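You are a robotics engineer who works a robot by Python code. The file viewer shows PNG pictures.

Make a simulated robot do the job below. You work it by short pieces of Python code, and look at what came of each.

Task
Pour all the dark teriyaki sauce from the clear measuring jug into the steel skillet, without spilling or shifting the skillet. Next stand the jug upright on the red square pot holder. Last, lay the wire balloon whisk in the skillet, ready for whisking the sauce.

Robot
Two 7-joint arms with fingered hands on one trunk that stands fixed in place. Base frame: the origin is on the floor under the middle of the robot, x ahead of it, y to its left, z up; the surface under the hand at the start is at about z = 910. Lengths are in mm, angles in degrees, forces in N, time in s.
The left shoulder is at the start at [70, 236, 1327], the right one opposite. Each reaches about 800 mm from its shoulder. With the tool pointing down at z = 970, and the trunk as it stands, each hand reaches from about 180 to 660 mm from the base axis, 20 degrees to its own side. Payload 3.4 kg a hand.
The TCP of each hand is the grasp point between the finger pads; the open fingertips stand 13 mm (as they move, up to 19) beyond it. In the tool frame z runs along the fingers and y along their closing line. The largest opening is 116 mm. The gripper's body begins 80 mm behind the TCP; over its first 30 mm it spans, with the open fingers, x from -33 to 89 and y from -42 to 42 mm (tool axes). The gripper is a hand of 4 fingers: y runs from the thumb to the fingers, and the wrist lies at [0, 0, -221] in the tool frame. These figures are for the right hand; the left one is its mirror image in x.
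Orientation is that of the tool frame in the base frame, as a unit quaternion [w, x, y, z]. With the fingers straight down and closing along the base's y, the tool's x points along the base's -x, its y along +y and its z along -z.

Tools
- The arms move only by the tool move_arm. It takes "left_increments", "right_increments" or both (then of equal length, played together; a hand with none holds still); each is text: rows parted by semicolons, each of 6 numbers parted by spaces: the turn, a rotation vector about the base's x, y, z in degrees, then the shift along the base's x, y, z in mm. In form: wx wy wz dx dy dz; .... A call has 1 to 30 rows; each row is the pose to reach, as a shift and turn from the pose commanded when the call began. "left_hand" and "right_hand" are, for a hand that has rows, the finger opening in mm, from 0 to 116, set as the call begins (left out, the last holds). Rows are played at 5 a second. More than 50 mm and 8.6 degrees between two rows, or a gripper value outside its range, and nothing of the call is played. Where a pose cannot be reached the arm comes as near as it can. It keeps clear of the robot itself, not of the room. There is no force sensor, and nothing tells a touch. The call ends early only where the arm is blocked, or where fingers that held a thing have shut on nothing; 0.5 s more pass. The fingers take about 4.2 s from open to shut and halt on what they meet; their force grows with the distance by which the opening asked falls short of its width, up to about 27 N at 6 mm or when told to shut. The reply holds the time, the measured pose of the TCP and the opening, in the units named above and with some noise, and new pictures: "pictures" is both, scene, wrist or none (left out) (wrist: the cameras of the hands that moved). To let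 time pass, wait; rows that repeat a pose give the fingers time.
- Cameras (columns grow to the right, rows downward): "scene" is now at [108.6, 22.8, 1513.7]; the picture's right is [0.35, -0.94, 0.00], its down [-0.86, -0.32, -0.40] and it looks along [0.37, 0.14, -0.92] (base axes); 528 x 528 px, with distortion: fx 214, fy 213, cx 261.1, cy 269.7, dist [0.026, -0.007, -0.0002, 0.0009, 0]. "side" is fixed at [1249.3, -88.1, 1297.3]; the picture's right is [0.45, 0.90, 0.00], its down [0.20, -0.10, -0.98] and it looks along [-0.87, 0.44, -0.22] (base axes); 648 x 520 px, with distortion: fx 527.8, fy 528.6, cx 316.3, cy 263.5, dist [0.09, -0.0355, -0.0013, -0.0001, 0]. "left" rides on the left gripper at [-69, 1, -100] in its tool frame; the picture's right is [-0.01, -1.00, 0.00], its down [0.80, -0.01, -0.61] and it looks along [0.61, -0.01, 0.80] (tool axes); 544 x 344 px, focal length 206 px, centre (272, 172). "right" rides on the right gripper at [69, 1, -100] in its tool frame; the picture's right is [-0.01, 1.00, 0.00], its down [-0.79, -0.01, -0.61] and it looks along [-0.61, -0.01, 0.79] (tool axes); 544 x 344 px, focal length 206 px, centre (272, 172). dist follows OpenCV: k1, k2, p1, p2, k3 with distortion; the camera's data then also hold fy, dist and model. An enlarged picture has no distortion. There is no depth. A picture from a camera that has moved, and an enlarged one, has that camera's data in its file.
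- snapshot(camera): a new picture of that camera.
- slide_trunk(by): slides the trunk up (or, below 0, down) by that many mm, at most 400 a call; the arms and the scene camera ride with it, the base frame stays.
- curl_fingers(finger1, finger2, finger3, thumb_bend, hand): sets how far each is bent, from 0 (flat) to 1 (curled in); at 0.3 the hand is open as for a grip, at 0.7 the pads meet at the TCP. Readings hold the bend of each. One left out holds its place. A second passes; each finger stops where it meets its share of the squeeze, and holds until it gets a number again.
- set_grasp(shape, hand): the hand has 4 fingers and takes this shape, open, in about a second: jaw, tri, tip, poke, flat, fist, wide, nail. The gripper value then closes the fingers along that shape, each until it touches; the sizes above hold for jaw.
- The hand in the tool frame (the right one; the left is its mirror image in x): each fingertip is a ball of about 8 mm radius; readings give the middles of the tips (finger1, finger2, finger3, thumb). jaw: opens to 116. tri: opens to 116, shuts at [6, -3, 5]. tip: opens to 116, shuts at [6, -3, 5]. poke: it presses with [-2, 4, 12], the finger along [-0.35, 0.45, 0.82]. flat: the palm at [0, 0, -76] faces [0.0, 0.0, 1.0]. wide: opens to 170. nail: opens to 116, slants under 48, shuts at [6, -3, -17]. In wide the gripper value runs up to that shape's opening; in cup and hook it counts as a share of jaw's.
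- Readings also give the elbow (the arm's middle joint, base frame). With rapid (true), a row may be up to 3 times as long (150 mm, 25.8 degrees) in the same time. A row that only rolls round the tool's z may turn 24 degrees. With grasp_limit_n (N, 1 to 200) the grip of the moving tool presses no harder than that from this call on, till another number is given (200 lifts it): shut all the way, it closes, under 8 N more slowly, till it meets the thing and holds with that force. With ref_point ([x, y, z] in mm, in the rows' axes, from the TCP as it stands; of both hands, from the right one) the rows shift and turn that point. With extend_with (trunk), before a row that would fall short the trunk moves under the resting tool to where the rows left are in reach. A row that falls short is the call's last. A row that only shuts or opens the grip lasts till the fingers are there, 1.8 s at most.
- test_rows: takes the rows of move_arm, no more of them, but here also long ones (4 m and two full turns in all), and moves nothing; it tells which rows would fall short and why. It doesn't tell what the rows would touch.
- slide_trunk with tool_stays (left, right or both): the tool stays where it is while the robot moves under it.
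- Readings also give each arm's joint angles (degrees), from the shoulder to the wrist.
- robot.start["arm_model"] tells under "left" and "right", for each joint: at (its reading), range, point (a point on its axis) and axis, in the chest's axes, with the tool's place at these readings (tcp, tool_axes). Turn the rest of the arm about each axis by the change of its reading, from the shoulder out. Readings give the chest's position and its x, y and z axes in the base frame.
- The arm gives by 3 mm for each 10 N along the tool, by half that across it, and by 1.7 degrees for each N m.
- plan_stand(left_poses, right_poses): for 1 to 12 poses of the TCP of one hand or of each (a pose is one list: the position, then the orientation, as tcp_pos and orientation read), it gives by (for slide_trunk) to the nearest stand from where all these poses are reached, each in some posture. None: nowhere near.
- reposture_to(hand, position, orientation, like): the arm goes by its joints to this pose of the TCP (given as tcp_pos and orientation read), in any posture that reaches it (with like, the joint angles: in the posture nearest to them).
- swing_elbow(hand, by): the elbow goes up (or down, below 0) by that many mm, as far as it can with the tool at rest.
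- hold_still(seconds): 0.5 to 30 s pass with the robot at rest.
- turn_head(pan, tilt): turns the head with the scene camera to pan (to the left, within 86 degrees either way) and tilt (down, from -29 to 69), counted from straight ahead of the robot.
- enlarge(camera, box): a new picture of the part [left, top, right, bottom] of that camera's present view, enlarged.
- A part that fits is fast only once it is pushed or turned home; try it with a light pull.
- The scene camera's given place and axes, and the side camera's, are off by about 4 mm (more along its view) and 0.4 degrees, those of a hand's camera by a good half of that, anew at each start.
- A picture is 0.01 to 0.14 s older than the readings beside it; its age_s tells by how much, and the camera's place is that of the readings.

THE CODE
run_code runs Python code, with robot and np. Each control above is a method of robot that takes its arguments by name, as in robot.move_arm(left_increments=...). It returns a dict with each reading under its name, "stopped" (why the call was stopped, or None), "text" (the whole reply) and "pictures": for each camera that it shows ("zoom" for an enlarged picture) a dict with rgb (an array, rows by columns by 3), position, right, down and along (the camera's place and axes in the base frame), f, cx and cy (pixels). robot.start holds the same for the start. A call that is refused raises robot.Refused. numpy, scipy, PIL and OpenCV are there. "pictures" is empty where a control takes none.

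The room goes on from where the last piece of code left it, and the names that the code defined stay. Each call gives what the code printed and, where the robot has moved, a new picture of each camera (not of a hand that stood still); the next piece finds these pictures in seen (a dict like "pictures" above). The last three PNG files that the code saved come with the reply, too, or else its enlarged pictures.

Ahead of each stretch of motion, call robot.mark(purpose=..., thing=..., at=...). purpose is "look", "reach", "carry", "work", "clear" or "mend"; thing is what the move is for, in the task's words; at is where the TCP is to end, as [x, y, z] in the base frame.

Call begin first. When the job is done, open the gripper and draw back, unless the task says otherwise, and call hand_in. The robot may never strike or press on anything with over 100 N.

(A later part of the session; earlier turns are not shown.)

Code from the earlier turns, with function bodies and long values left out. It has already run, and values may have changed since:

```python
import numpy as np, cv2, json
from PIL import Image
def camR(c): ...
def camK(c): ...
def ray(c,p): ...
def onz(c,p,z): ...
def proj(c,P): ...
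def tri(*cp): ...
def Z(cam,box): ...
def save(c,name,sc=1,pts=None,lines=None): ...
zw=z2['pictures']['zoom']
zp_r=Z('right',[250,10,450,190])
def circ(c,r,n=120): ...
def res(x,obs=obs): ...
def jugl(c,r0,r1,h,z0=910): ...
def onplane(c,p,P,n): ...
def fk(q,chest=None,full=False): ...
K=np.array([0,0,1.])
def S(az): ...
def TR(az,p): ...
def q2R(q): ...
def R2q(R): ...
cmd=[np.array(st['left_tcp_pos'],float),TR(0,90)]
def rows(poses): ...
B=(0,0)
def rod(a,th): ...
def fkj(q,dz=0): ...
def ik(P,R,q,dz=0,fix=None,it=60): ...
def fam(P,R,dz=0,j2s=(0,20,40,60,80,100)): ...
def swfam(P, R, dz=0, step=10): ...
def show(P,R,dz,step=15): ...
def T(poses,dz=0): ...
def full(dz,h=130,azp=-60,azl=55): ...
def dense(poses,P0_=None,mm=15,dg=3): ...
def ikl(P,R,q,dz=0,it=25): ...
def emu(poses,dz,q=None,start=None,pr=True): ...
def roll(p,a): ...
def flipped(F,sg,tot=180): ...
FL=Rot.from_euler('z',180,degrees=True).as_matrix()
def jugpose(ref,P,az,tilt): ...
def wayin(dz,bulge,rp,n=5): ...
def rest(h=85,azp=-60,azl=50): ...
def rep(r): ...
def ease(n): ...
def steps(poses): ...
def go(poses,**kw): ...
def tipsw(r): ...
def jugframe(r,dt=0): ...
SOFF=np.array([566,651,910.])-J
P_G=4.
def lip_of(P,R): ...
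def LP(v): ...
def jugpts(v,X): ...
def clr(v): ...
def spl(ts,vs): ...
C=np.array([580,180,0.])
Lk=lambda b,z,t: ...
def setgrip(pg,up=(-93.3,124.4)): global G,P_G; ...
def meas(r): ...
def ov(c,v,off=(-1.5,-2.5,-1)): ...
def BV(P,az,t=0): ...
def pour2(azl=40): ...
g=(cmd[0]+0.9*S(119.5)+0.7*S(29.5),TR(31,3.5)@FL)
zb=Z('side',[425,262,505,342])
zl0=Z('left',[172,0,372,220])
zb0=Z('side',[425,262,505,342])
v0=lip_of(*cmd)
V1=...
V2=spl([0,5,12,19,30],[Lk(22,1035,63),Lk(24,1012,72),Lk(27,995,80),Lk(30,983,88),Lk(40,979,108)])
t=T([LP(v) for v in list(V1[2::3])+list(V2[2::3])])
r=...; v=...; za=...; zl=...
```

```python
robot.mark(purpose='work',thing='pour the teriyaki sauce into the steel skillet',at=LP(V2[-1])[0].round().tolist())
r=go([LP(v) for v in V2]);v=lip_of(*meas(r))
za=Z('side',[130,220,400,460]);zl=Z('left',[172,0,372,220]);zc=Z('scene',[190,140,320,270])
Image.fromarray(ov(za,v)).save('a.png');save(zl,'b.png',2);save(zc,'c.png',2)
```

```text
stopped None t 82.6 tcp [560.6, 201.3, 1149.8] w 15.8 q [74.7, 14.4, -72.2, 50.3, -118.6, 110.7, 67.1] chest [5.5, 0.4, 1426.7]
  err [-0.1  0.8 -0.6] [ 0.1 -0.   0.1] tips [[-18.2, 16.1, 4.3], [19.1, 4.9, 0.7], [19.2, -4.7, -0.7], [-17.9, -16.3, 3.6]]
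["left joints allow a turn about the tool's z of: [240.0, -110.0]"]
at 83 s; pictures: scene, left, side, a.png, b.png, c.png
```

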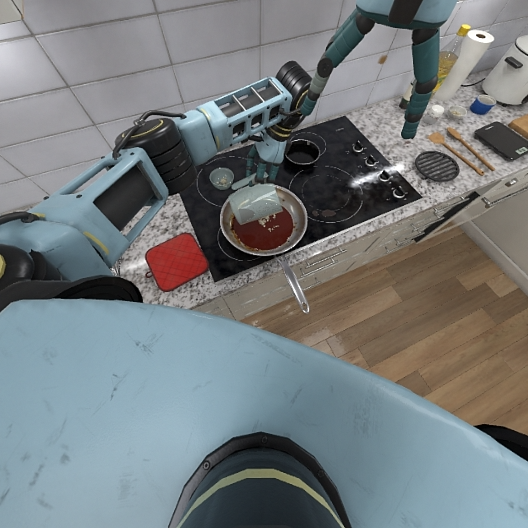

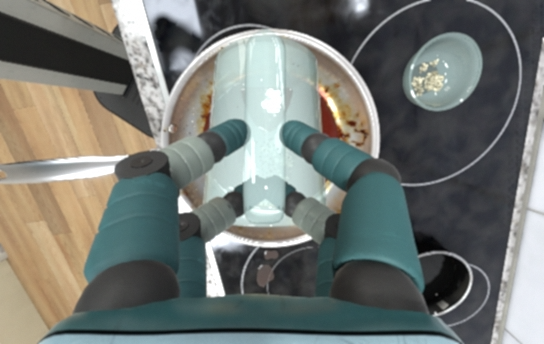

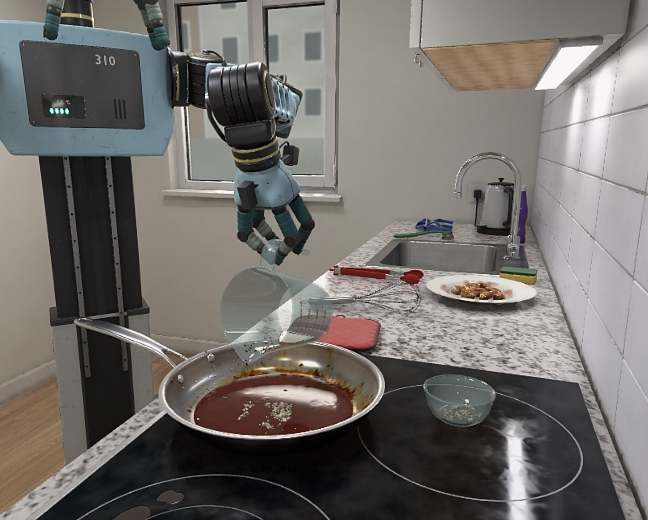

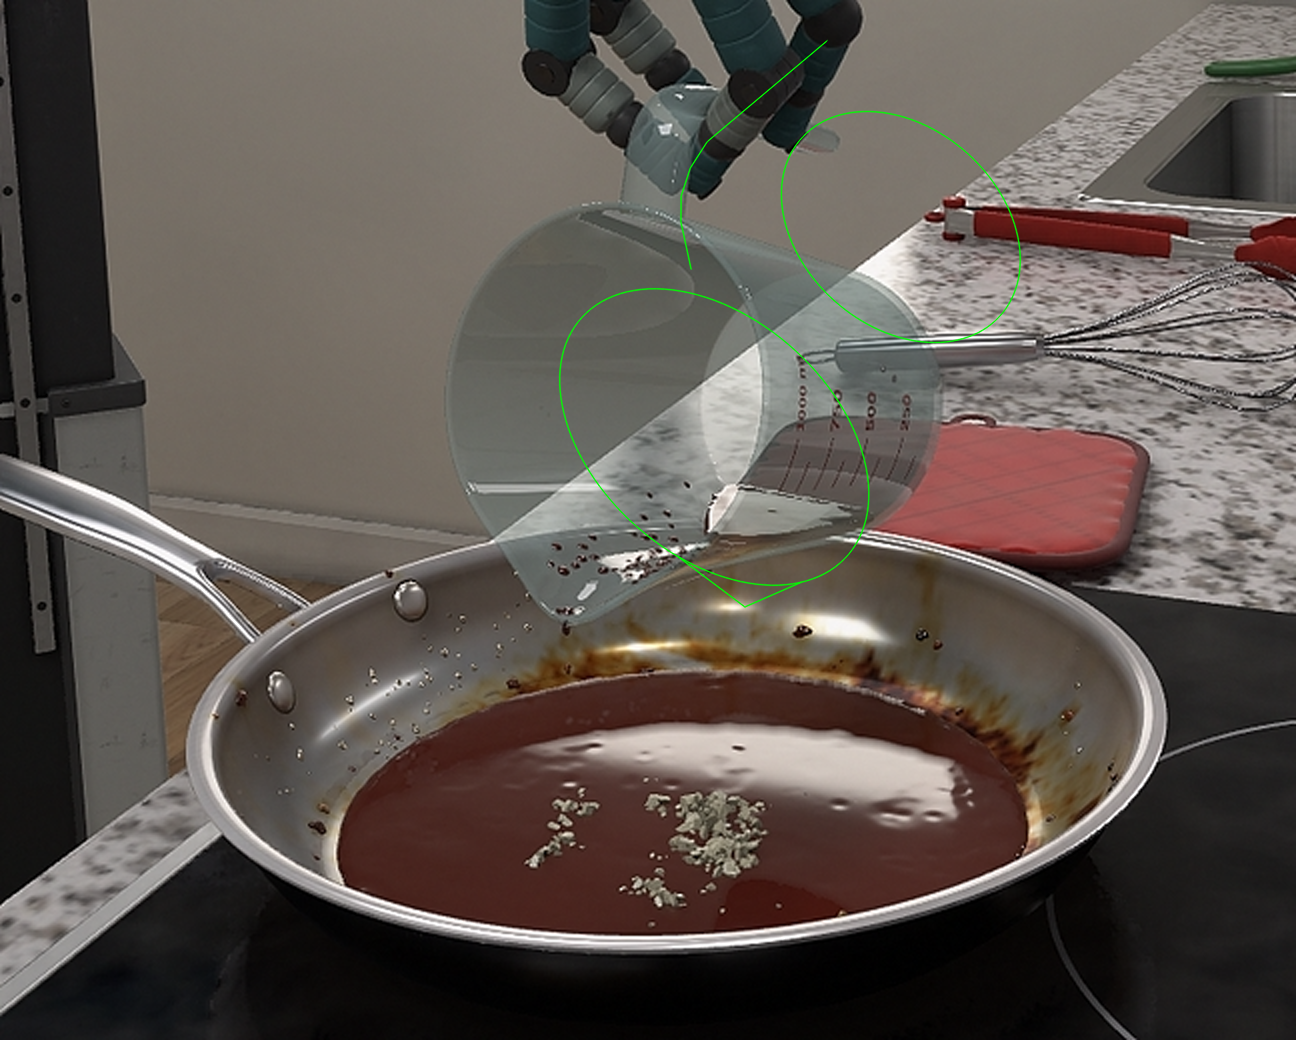

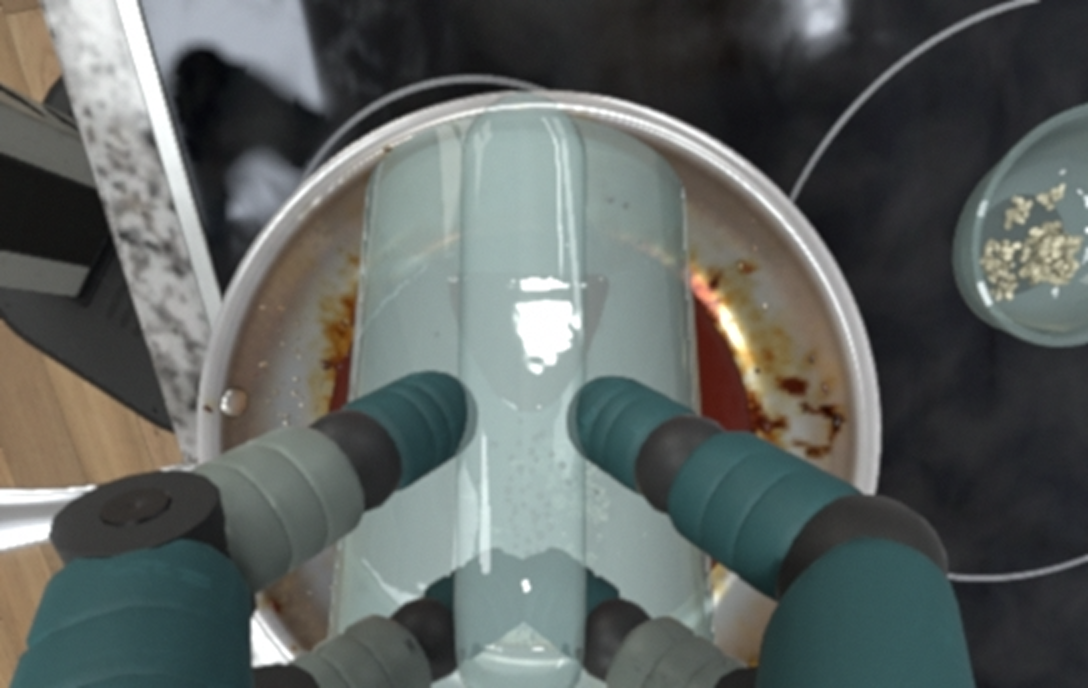

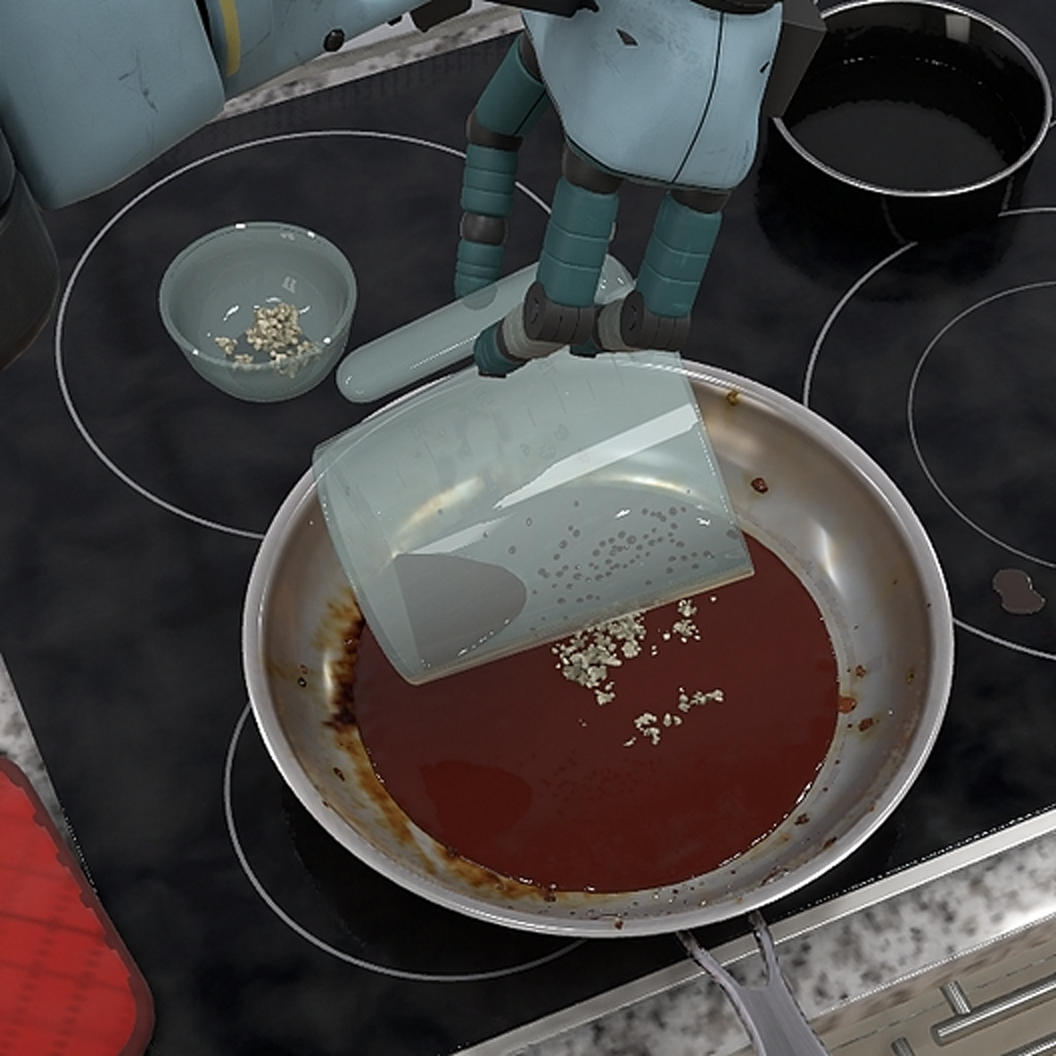

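```python
r6=r;zc6=zc
zsp=Z('scene',[285,175,375,255]);za=Z('side',[205,222,350,372]);zr=Z('right',[200,100,330,220])
setgrip(37.5);G=np.array([-94.,86.])-4*np.array([np.cos(np.radians(P_G)),-np.sin(np.radians(P_G))])+18*np.array([np.sin(np.radians(P_G)),np.cos(np.radians(P_G))])
v=lip_of(*meas(r6));print(v,clr(v))
save(zsp,'a.png',2);Image.fromarray(ov(za,v)).save('b.png');save(zr,'c.png',2)
```

```text
[ 608.1  133.7 1010.4  -54.9   74.1] [71, 152, 990, 386]
at 84 s; pictures: a.png, b.png, c.png
```

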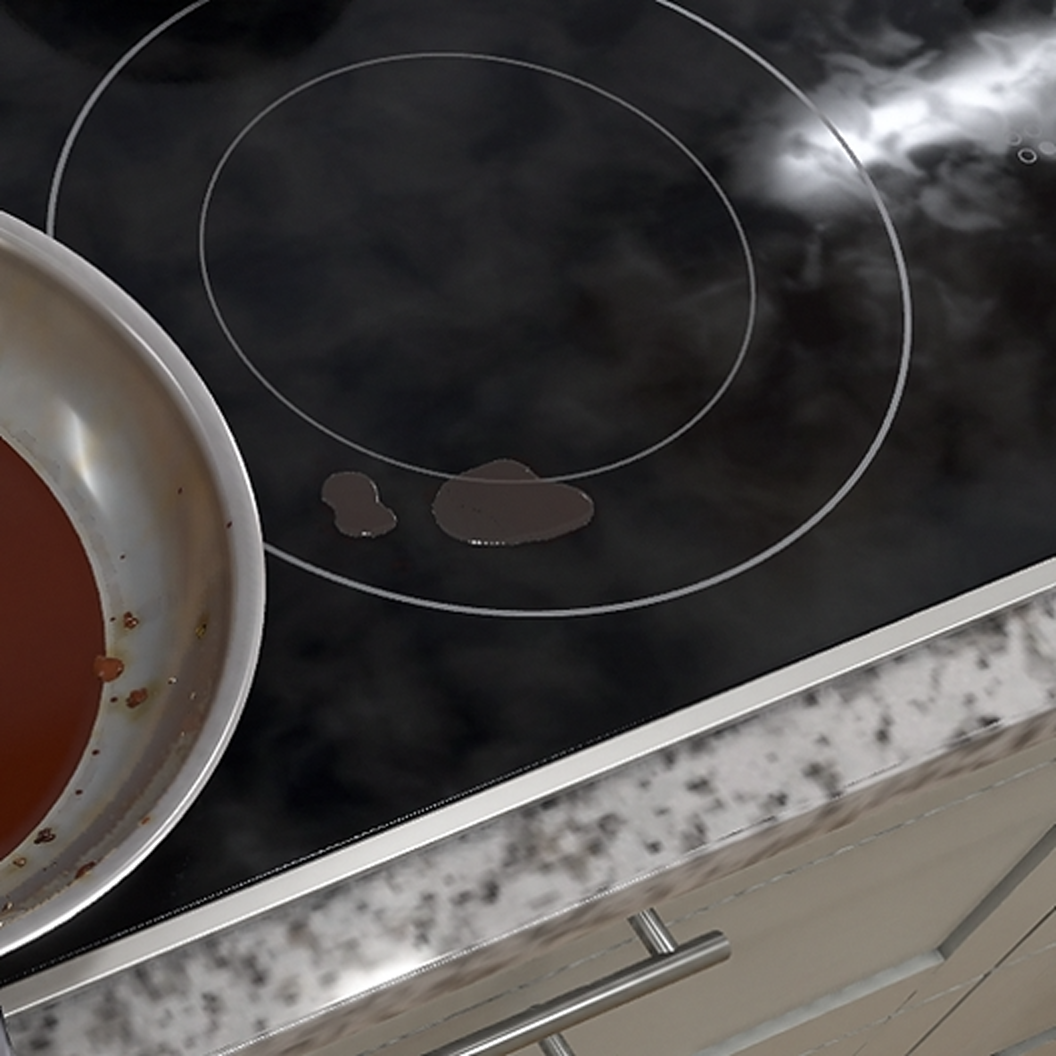

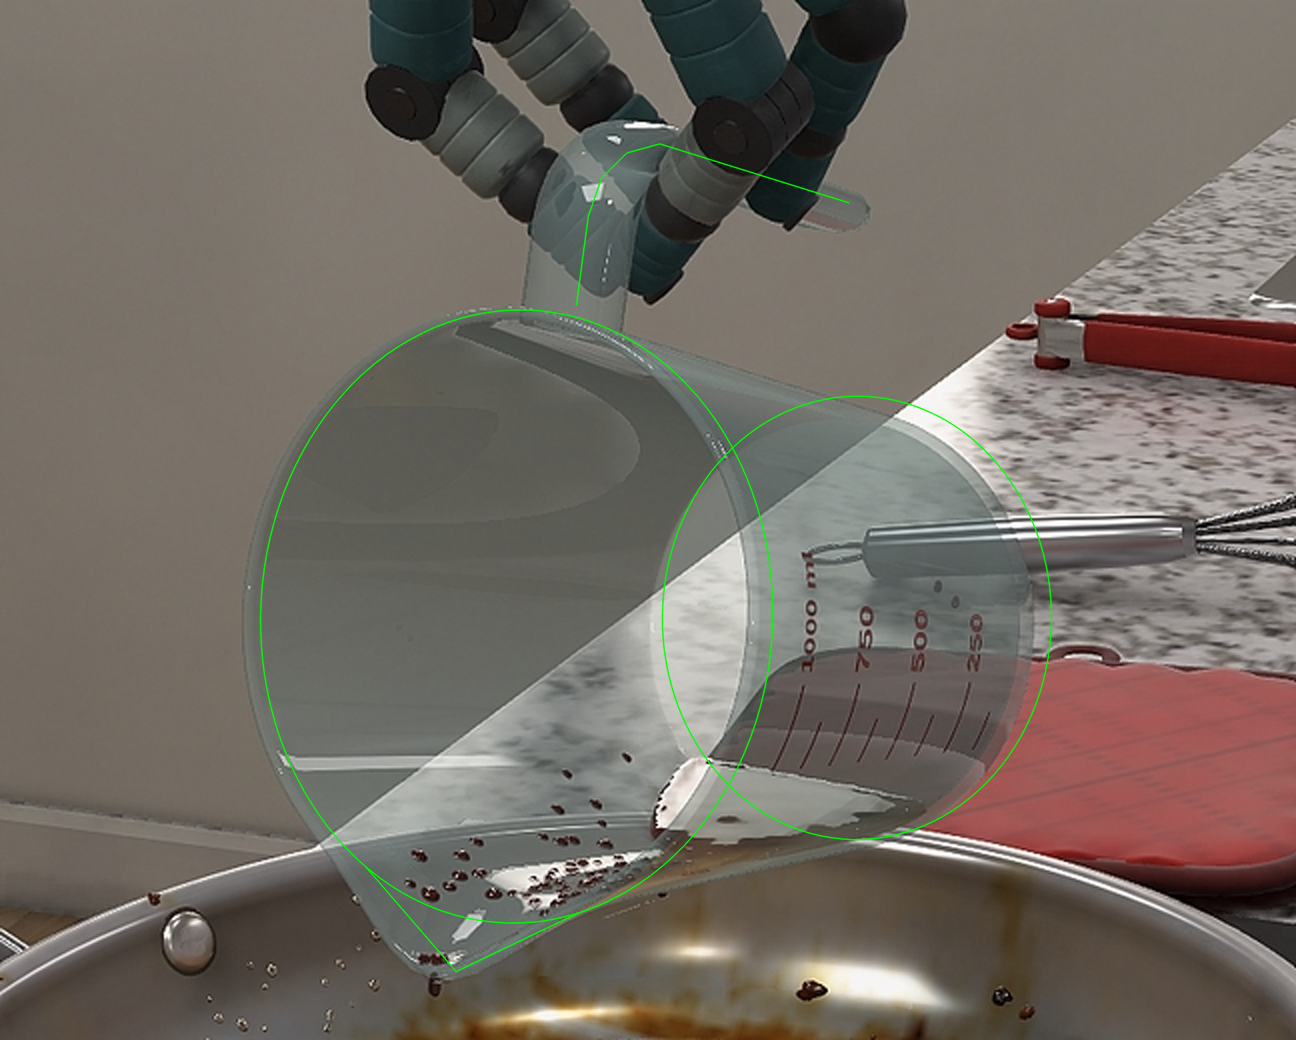

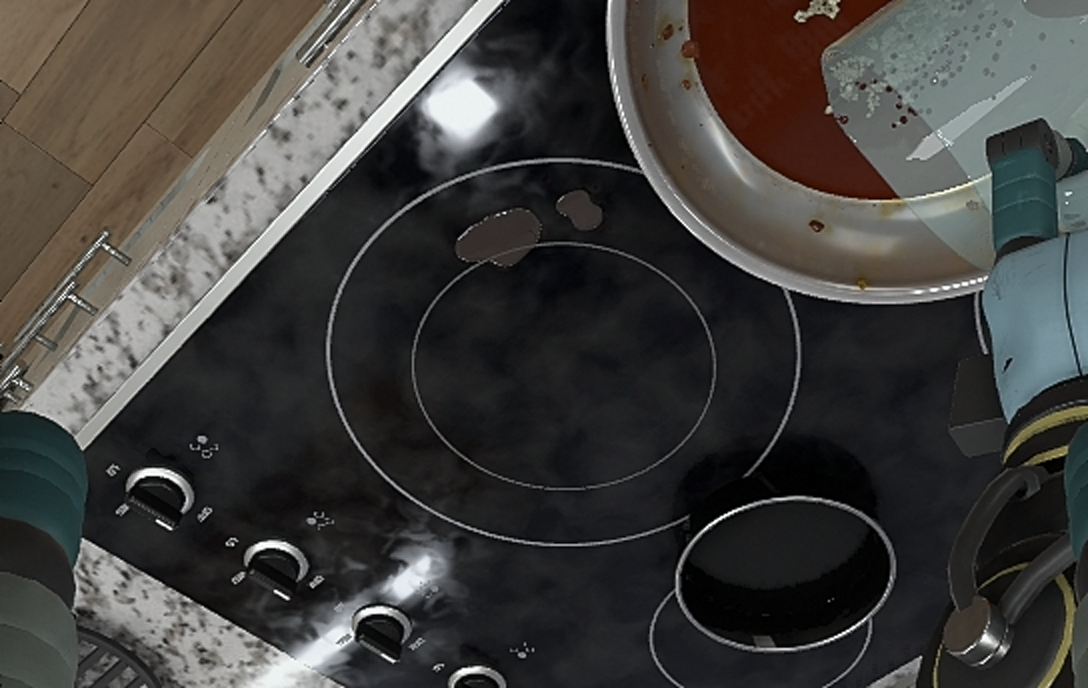

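```python
def setgrip2(pg,lo=(-94.,86.)):
    global P_G,G
    P_G=pg;p=np.radians(pg);G=np.array(lo)-4*np.array([np.cos(p),-np.sin(p)])+18*np.array([np.sin(p),np.cos(p)])
setgrip2(38.5,(-94,85));v0=lip_of(*cmd);print(v0)
pts=[(433,510),(450,478),(480,470),(505,460),(530,470),(545,482),(580,490),(594,510),(570,532),(500,545),(455,540)]
for pp in (pts,[(322,492),(335,474),(365,474),(380,500),(396,520),(370,537),(338,530),(333,510)]):
    A=np.array([onz(zsp,(x/2,y/2),915)[:2] for x,y in pp],np.float32);print('puddle',A.mean(0),cv2.contourArea(A))
def drain(az,tmax,b=40):
    s=S(az);return [np.r_[590,165,1002,(-55+az)/2,77],np.r_[C+[-10,0,0]-(b-12)*s+992*K,az,84],np.r_[C+[-10,0,0]-b*s+985*K,az,100],np.r_[C+[-10,0,0]-(b+10)*s+985*K,az,108],np.r_[C+[-10,0,0]-(b+25)*s+985*K,az,tmax]]
for az in (-80,-95,-110):
    D=drain(az,117);print(az,T([LP(v) for v in D]));emu([LP(v) for v in D],100,r6['left_joint angles'],tuple(cmd))
```

```text
[ 610.2  129.8 1013.2  -55.    73. ]
puddle [724.9 -36. ] 1297.3669775064336
puddle [703.6  13.7] 420.3091688753884
-80 left hand would fall short: row 5 (row 5: the arm is stretched; short by 11.0 mm and 9.0 degrees; the last pose is in reach with the trunk moved by -100.0 mm; with extend_with the robot looks for a place from which the rows are in
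1 [  75.   18.  -77.   53. -121.  109.   54.] 0 elb [ 331.  294. 1363.] wr [ 597.  147. 1345.]
2 [  75.   23.  -82.   63. -125.  110.   46.] 0 elb [ 324.  317. 1362.] wr [ 576.  148. 1330.]
3 [  77.    4.  -93.   40. -129.  113.   44.] 0 elb [ 337.  226. 1362.] wr [ 589.   70. 1293.]
4 [  74.  -14.  -99.   11. -134.  108.   35.] 2 elb [ 318.  143. 1353.] wr [ 592.   40. 1270.]
5 [  72.  -15. -103.   14. -136.  112.   37.] 20 elb [ 313.  139. 1343.] wr [ 577.   20. 1248.]
-95 every row is in reach
1 [  75.   19.  -78.   55. -122.  107.   48.] 0 elb [ 331.  297. 1365.] wr [ 595.  147. 1345.]
2 [  76.   25.  -85.   66. -128.  103.   35.] 0 elb [ 322.  326. 1366.] wr [ 567.  148. 1330.]
3 [  76.   12.  -93.   57. -135.  110.   38.] 0 elb [ 335.  263. 1360.] wr [ 560.   69. 1293.]
4 [  75.    4.  -97.   48. -139.  112.   38.] 0 elb [ 335.  227. 1354.] wr [ 558.   38. 1269.]
5 [  73.   -6. -102.   34. -143.  112.   36.] 0 elb [ 325.  180. 1341.] wr [ 555.   11. 1235.]
-110 every row is in reach
1 [  76.   19.  -79.   56. -123.  104.   41.] 0 elb [ 330.  300. 1367.] wr [ 593.  146. 1345.]
2 [  77.   27.  -86.   70. -130.   97.   23.] 0 elb [ 320.  334. 1370.] wr [ 559.  149. 1330.]
3 [  77.   18.  -94.   69. -140.  105.   32.] 0 elb [ 331.  294. 1363.] wr [ 532.   75. 1293.]
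4 [  76.   13.  -99.   66. -144.  108.   35.] 0 elb [ 333.  269. 1357.] wr [ 521.   46. 1269.]
5 [  74.    7. -103.   60. -148.  111.   36.] 0 elb [ 332.  240. 1346.] wr [ 512.   21. 1235.]
at 84 s; pictures: scene, side
```

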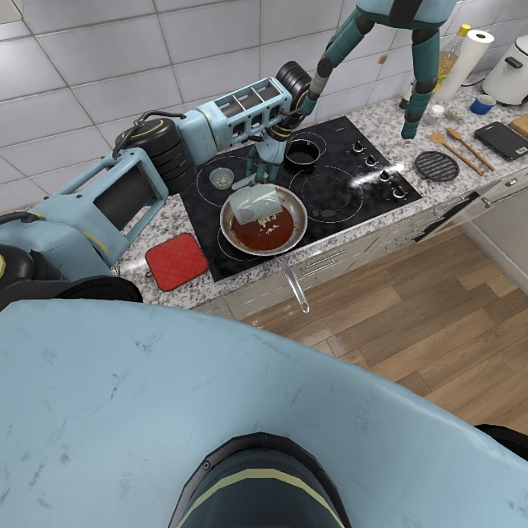

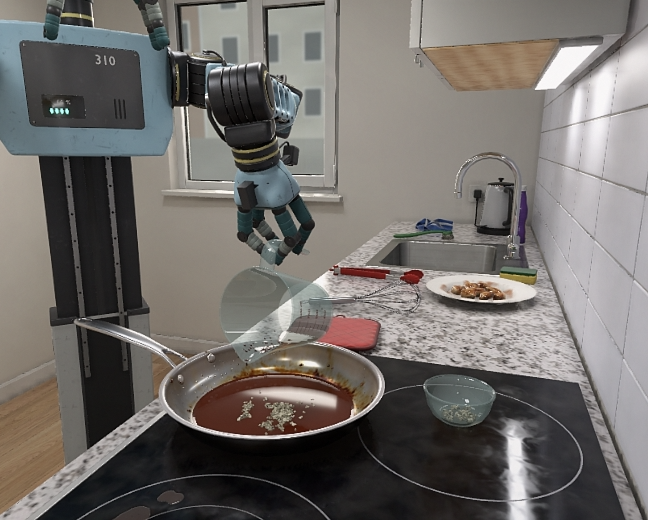

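```python
V6=spl([0,8,14,25],[v0,[590,170,1006,-72,77],[572,200,997,-86,84],[566,218,988,-90,99]])
print([clr(v)[0] for v in V6])
robot.mark(purpose='work',thing='pour the teriyaki sauce into the steel skillet',at=LP(V6[-1])[0].round().tolist())
r=go([LP(v) for v in V6]);v=lip_of(*meas(r))
za=Z('side',[150,205,420,445]);zl=Z('left',[152,0,392,260]);zc=Z('scene',[190,140,320,270])
Image.fromarray(ov(za,v)).save('a.png');save(zl,'b.png',2);save(zc,'c.png',2)
```

```text
[73, 71, 67, 62, 56, 50, 44, 40, 36, 34, 33, 34, 35, 38, 40, 43, 46, 48, 51, 54, 56, 58, 59, 60, 60]
stopped None t 89.2 tcp [565.4, 235.3, 1149.6] w 15.0 q [79.8, 12.3, -97.8, 57.9, -126.1, 111.0, 44.6] chest [5.3, 0.3, 1426.6]
  err [-0.6 -0.1  0.5] [-0.2  0.   0.1] tips [[-18.2, 16.1, 4.3], [19.1, 4.9, 0.7], [19.2, -4.7, -0.7], [-18.7, -14.8, 4.1]]
["left joints allow a turn about the tool's z of: [220.0, -130.0]"]
at 89 s; pictures: scene, left, side, a.png, b.png, c.png
```

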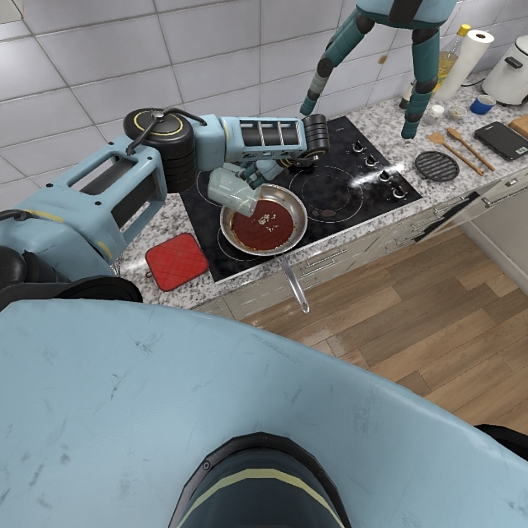

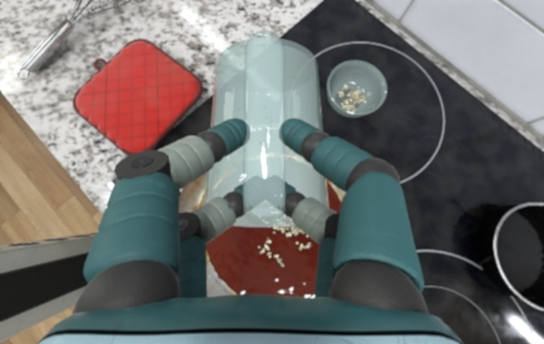

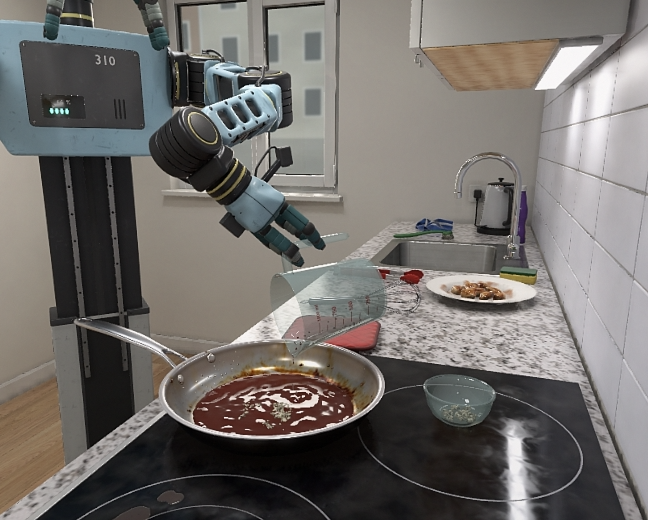

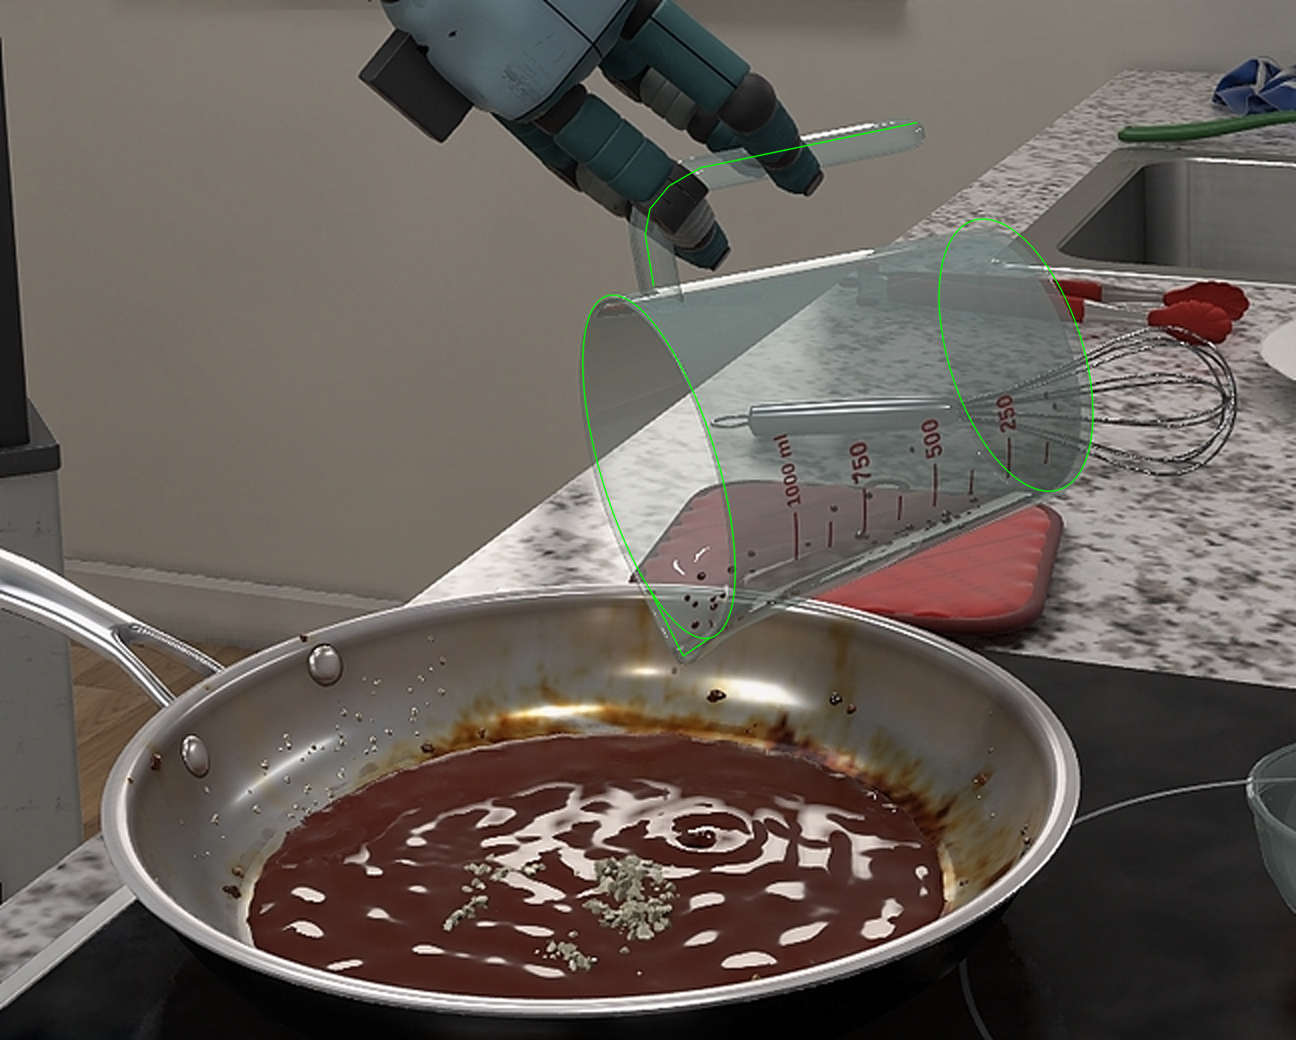

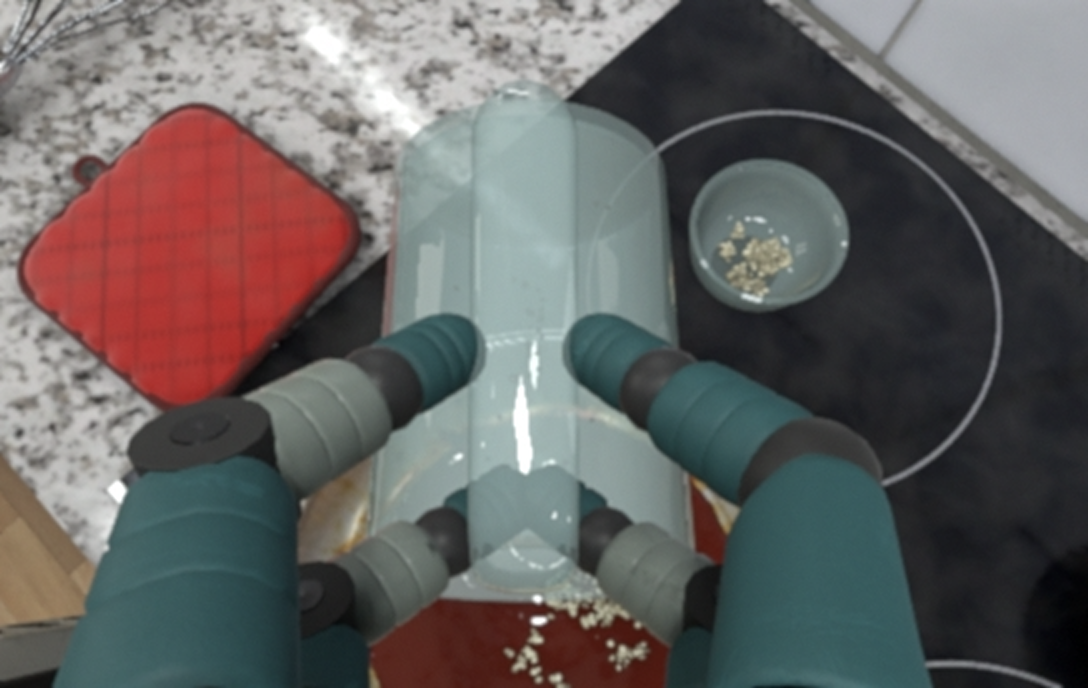

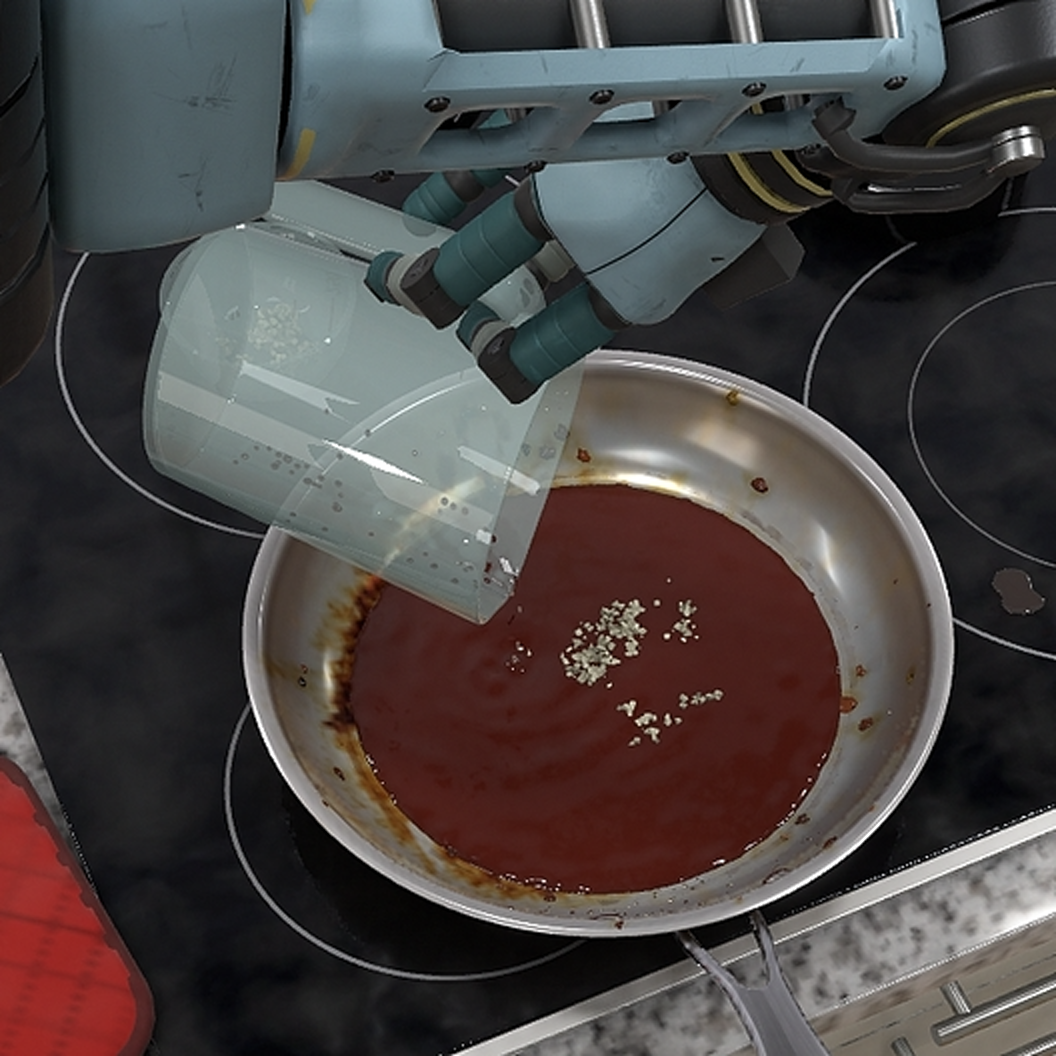

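```python
r7=r
def fixL(c,r):
    c=dict(c);R=q2R(r['left_orientation']);c['position']=np.array(c['position'])+R@np.array([0,-4.7,0]);return c
zl7=fixL(zl,r7)
a=onz(zl7,(9,135),917);b=onz(zl7,(180,117.5),917);c_=onz(zl7,(97.5,51.5),917);print(a,b,c_,(a+b)/2)
print('ph right corner',tri((zl7,(180,117.5)),(zp_r,(487,74))),'top',tri((zl7,(45,85)),(zw,(240,298))))
zwl=fixL(Z('left',[0,0,130,90]),r7)
zph=Z('side',[275,300,390,365]);za=Z('side',[260,225,400,370])
PH=np.array([321,412,921.])
def place(azl):
    return [LP(np.array([566,210,1010,-80,72.])),LP(np.array([560,215,1095,-60,40.])),jugpose(B,[440,345,1000],(azl-50)/2,10),jugpose(B,PH+[25,-15,45],azl-3,0),jugpose(B,PH,azl,0)]
W=np.array([165,525,930.])
for azl in (-45,-25,-10,10,40):
    ps=place(azl);P,R=ps[-1];ps.append((P-55*R[:,2]+10*K,R))
    for azw in (49,-131):
        q=ps+[(np.array([150,480,1080.]),TR((azl+azw)/2,68)@FL),(W+100*K,TR(azw,90)@FL),(W,TR(azw,90)@FL),(W+180*K,TR(azw,90)@FL),(np.array([330,340,1120.]),TR(azw-25,90)@FL),(np.array([470,180,985.]),TR(azw-49,100)@FL)]
        print(azl,azw,T(q)[:140])
```

```text
[208.  396.2 917. ] [441.8 426.  917. ] [313.6 530.5 917. ] [324.9 411.1 917. ]
ph right corner (array([441.4, 426.5, 915.6]), [0.3, 0.3]) top (array([246.2, 472.8, 917.9]), [0.6, 0.6])
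-45 49 left hand would fall short: row 12 (row 12: joint 1, 2 at its end (1 is at the shoulder); short by 100.0 mm and 11.0 degrees; another postur
-45 -131 every row is in reach
-25 49 left hand would fall short: row 12 (row 12: joint 1, 2 at its end (1 is at the shoulder); short by 100.0 mm and 11.0 degrees; another postur
-25 -131 every row is in reach
-10 49 left hand would fall short: row 5, 12 (row 5: joint 2, 3 at its end (1 is at the shoulder); short by 8.0 mm and 0.0 degrees; another posture
-10 -131 left hand would fall short: row 5, 12 (row 5: joint 2, 3 at its end (1 is at the shoulder); short by 8.0 mm and 0.0 degrees; another posture
10 49 left hand would fall short: row 4, 5, 6, 7 (row 4: joint 2, 3, 5 at its end (1 is at the shoulder); short by 31.0 mm and 7.0 degrees; anothe
10 -131 left hand would fall short: row 4, 5, 6, 7, 11, 12 (row 4: joint 2, 3, 5 at its end (1 is at the shoulder); short by 31.0 mm and 7.0 degrees
40 49 left hand would fall short: row 4, 5, 6, 7, 8 (row 4: joint 4, 5 at its end (1 is at the shoulder); short by 93.0 mm and 42.0 degrees; anoth
40 -131 left hand would fall short: row 4, 5, 6, 7 (row 4: joint 4, 5 at its end (1 is at the shoulder); short by 93.0 mm and 42.0 degrees; another
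at 92 s; pictures: scene, side, 178_zoom.png, 179_zoom.png, 180_zoom.png
```

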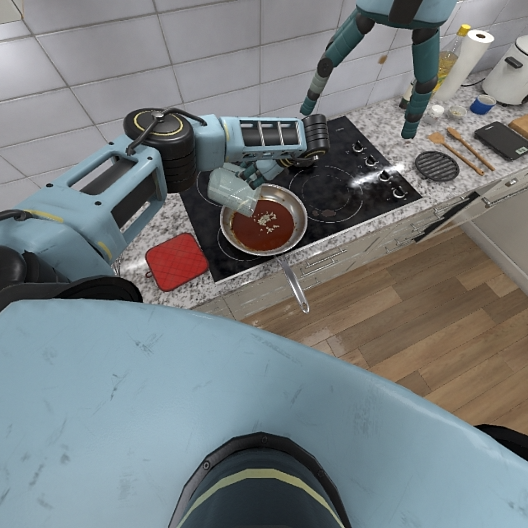

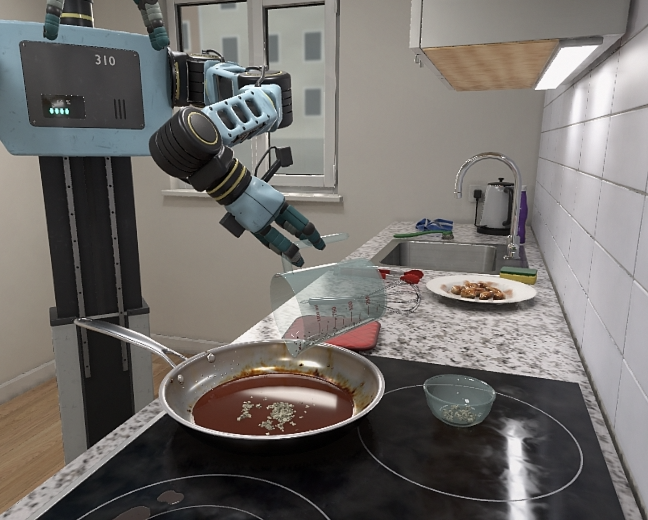

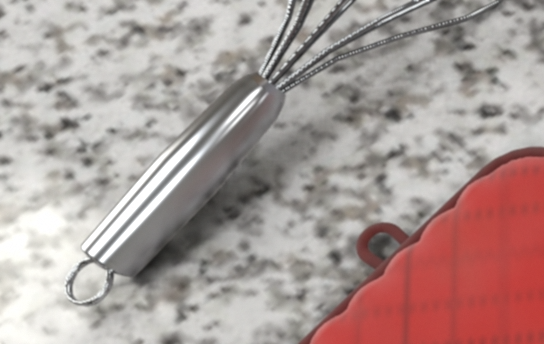

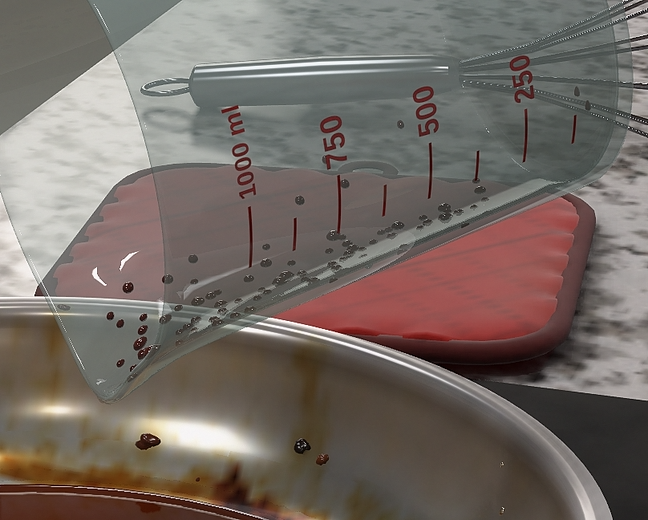

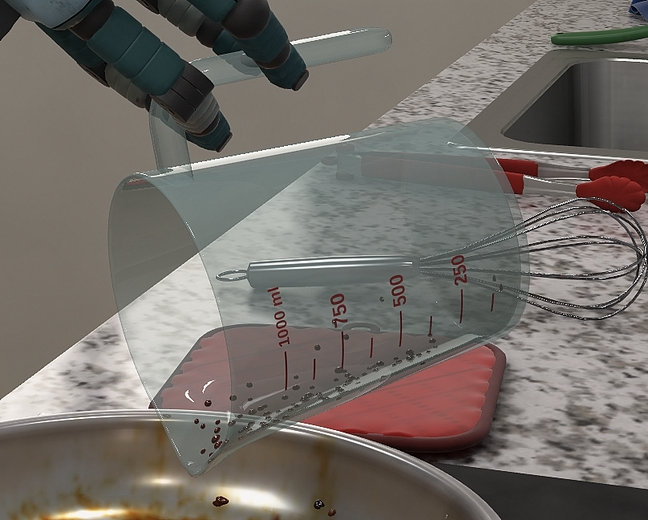

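```python
PH=np.array([325,412,921.]);AZL=-40
setgrip2(36,(-94,85));v0=lip_of(*cmd);print(v0)
V7=spl([0,6,12,17,23,30],[v0,[566,205,1020,-84,76],[562,205,1105,-70,47],[535,235,1155,-57,24],BV([405,350,1020],-46,6),BV(PH+45*K,AZL)])
print([clr(v)[:3] for v in V7]);ps7=[LP(v) for v in V7];print(steps(ps7).max(0))
def after(pg):
    setgrip2(pg,(-94,85));P,R=jugpose(B,PH,AZL,0);setgrip2(36,(-94,85));azw=-131
    return [(P,R),(P-55*R[:,2]+10*K,R),(np.array([175,520,1070.]),TR(-75,62)@FL),(W+100*K,TR(azw,90)@FL),(W,TR(azw,90)@FL),(W+180*K,TR(azw,90)@FL),(np.array([330,340,1120.]),TR(azw-25,90)@FL),(np.array([470,180,985.]),TR(azw-49,80)@FL)]
for pg in (38,30,22): print(pg,T(ps7[1::2]+after(pg)))
emu(ps7[1::2]+after(32),100,r7['left_joint angles'],tuple(cmd));
```

```text
[566.  225.5 986.7 -90.  101.5]
[[61, 107, 988], [60, 105, 992], [56, 102, 997], [51, 100, 1004], [46, 98, 1009], [42, 97, 1004], [40, 99, 1003], [41, 104, 1005], [45, 111, 1008], [49, 119, 1013], [54, 127, 1018], [58, 134, 1021], [62, 141, 1024], [66, 149, 1028], [70, 157, 1032], [71, 163, 1033], [69, 168, 1031], [64, 172, 1027], [59, 178, 1023], [56, 185, 1020], [55, 193, 1018], [56, 202, 1016], [61, 210, 1015], [67, 220, 1011], [77, 231, 1004], [90, 242, 995], [105, 254, 985], [119, 265, 975], [130, 273, 969], [134, 276, 966]]
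[24.7  5.8]
38 every row is in reach
30 every row is in reach
22 every row is in reach
1 [  80.   15.  -96.   59. -124.  109.   43.] 0 elb [ 337.  280. 1379.] wr [ 568.   92. 1315.]
2 [  81.   24.  -90.   66. -120.  106.   43.] 0 elb [ 327.  323. 1385.] wr [ 570.  142. 1345.]
3 [  80.   34.  -85.   72. -114.  102.   42.] 0 elb [ 310.  364. 1387.] wr [ 566.  201. 1368.]
4 [  78.   42.  -79.   77. -108.   99.   42.] 0 elb [ 287.  400. 1389.] wr [ 557.  257. 1387.]
5 [  76.   52.  -74.   82. -101.   96.   44.] 0 elb [ 257.  434. 1390.] wr [ 536.  312. 1406.]
6 [ 73.  62. -70.  89. -93.  90.  45.] 0 elb [ 220.  464. 1391.] wr [ 506.  360. 1411.]
7 [ 67.  73. -67.  96. -85.  80.  46.] 0 elb [ 171.  490. 1397.] wr [ 464.  406. 1405.]
8 [ 61.  86. -67. 103. -74.  66.  43.] 0 elb [ 115.  507. 1416.] wr [ 412.  447. 1387.]
9 [ 56.  97. -72. 108. -63.  52.  34.] 0 elb [  71.  511. 1438.] wr [ 362.  475. 1355.]
10 [ 55. 105. -81. 112. -48.  40.  19.] 0 elb [  37.  508. 1456.] wr [ 309.  498. 1319.]
11 [ 59. 111. -94. 114. -32.  35.   0.] 0 elb [   8.  502. 1462.] wr [ 259.  515. 1289.]
12 [  65.  115. -105.  113.  -23.   36.  -12.] 0 elb [ -16.  495. 1460.] wr [ 218.  531. 1268.]
13 [  71.  118. -116.  109.  -16.   39.  -25.] 0 elb [ -36.  489. 1451.] wr [ 174.  554. 1239.]
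14 [  77.  120. -126.  102.  -11.   44.  -34.] 0 elb [ -47.  485. 1437.] wr [ 137.  574. 1211.]
15 [  80.  120. -131.   99.  -10.   46.  -38.] 0 elb [ -49.  484. 1430.] wr [ 121.  583. 1198.]
16 [  78.  105. -145.   88.   19.   52.  -62.] 0 elb [  13.  505. 1416.] wr [ 114.  589. 1141.]
17 [  70.  114. -134.   88.   11.   58.  -55.] 0 elb [ -22.  495. 1440.] wr [  78.  619. 1180.]
18 [  44.  117. -100.   97.  -34.   53.  -42.] 0 elb [  -4.  492. 1496.] wr [ 148.  620. 1265.]
19 [ 29. 118. -91. 117. -88.  29. -43.] 0 elb [  20.  491. 1517.] wr [ 165.  525. 1251.]
20 [ 26.  99. -96. 101. -98.  20. -33.] 0 elb [  61.  511. 1438.] wr [ 165.  525. 1151.]
21 [ 34. 132. -85. 125. -77.  38. -53.] 0 elb [ -19.  457. 1565.] wr [ 165.  525. 1331.]
22 [  27.   92.  -46.  131. -101.   75.  -25.] 0 elb [  92.  510. 1427.] wr [ 330.  340. 1341.]
23 [  45.   29.  -61.   74. -122.   90.  -53.] 0 elb [ 259.  345. 1260.] wr [ 508.  180. 1203.]
at 92 s; pictures: scene, side
```

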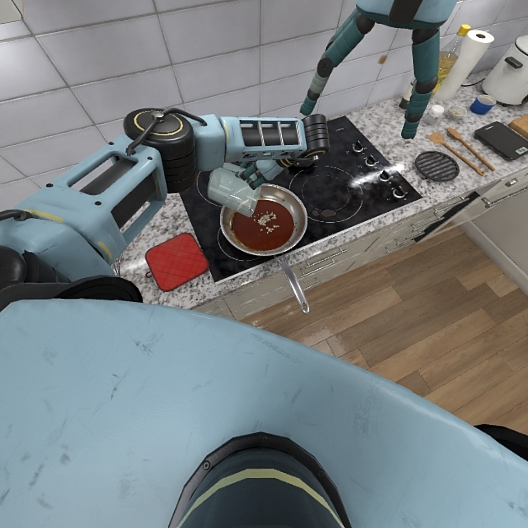

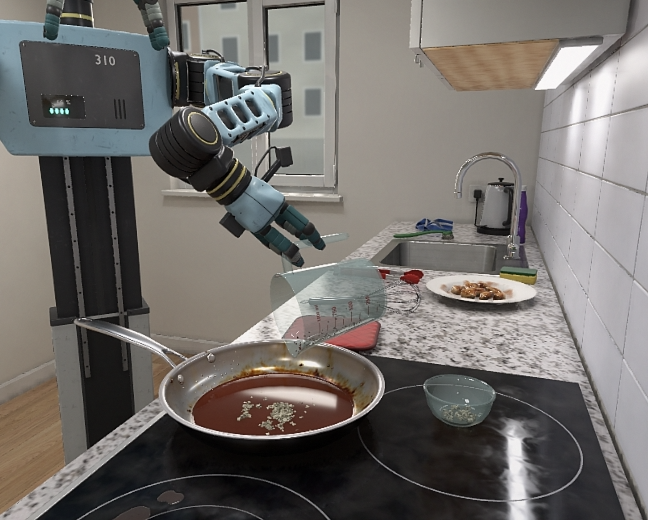

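```python
robot.mark(purpose='carry',thing='clear measuring jug',at=jugpose(B,PH,AZL,0)[0].round().tolist())
r=go(ps7);v=lip_of(*meas(r));r8=r
za=Z('side',[255,215,415,365]);zl=Z('left',[152,0,392,260]);zc=Z('scene',[110,195,230,315])
Image.fromarray(ov(za,v)).save('a.png');save(zl,'b.png',2);Image.fromarray(ov(zc,v,(0,9,2))).save('c.png')
```

```text
stopped None t 99.5 tcp [258.0, 467.6, 1068.7] w 14.4 q [81.0, 121.5, -130.6, 99.9, -12.6, 46.1, -35.6] chest [2.0, 3.6, 1427.1]
  err [-0.6 -0.1  0.8] [ 0.   0.1 -0.2] tips [[-18.2, 16.1, 4.3], [18.1, 3.2, -1.1], [19.2, -4.7, -0.7], [-17.9, -14.8, 4.5]]
["left joints allow a turn about the tool's z of: [160.0, -240.0]"]
at 100 s; pictures: scene, left, side, a.png, b.png, c.png
```

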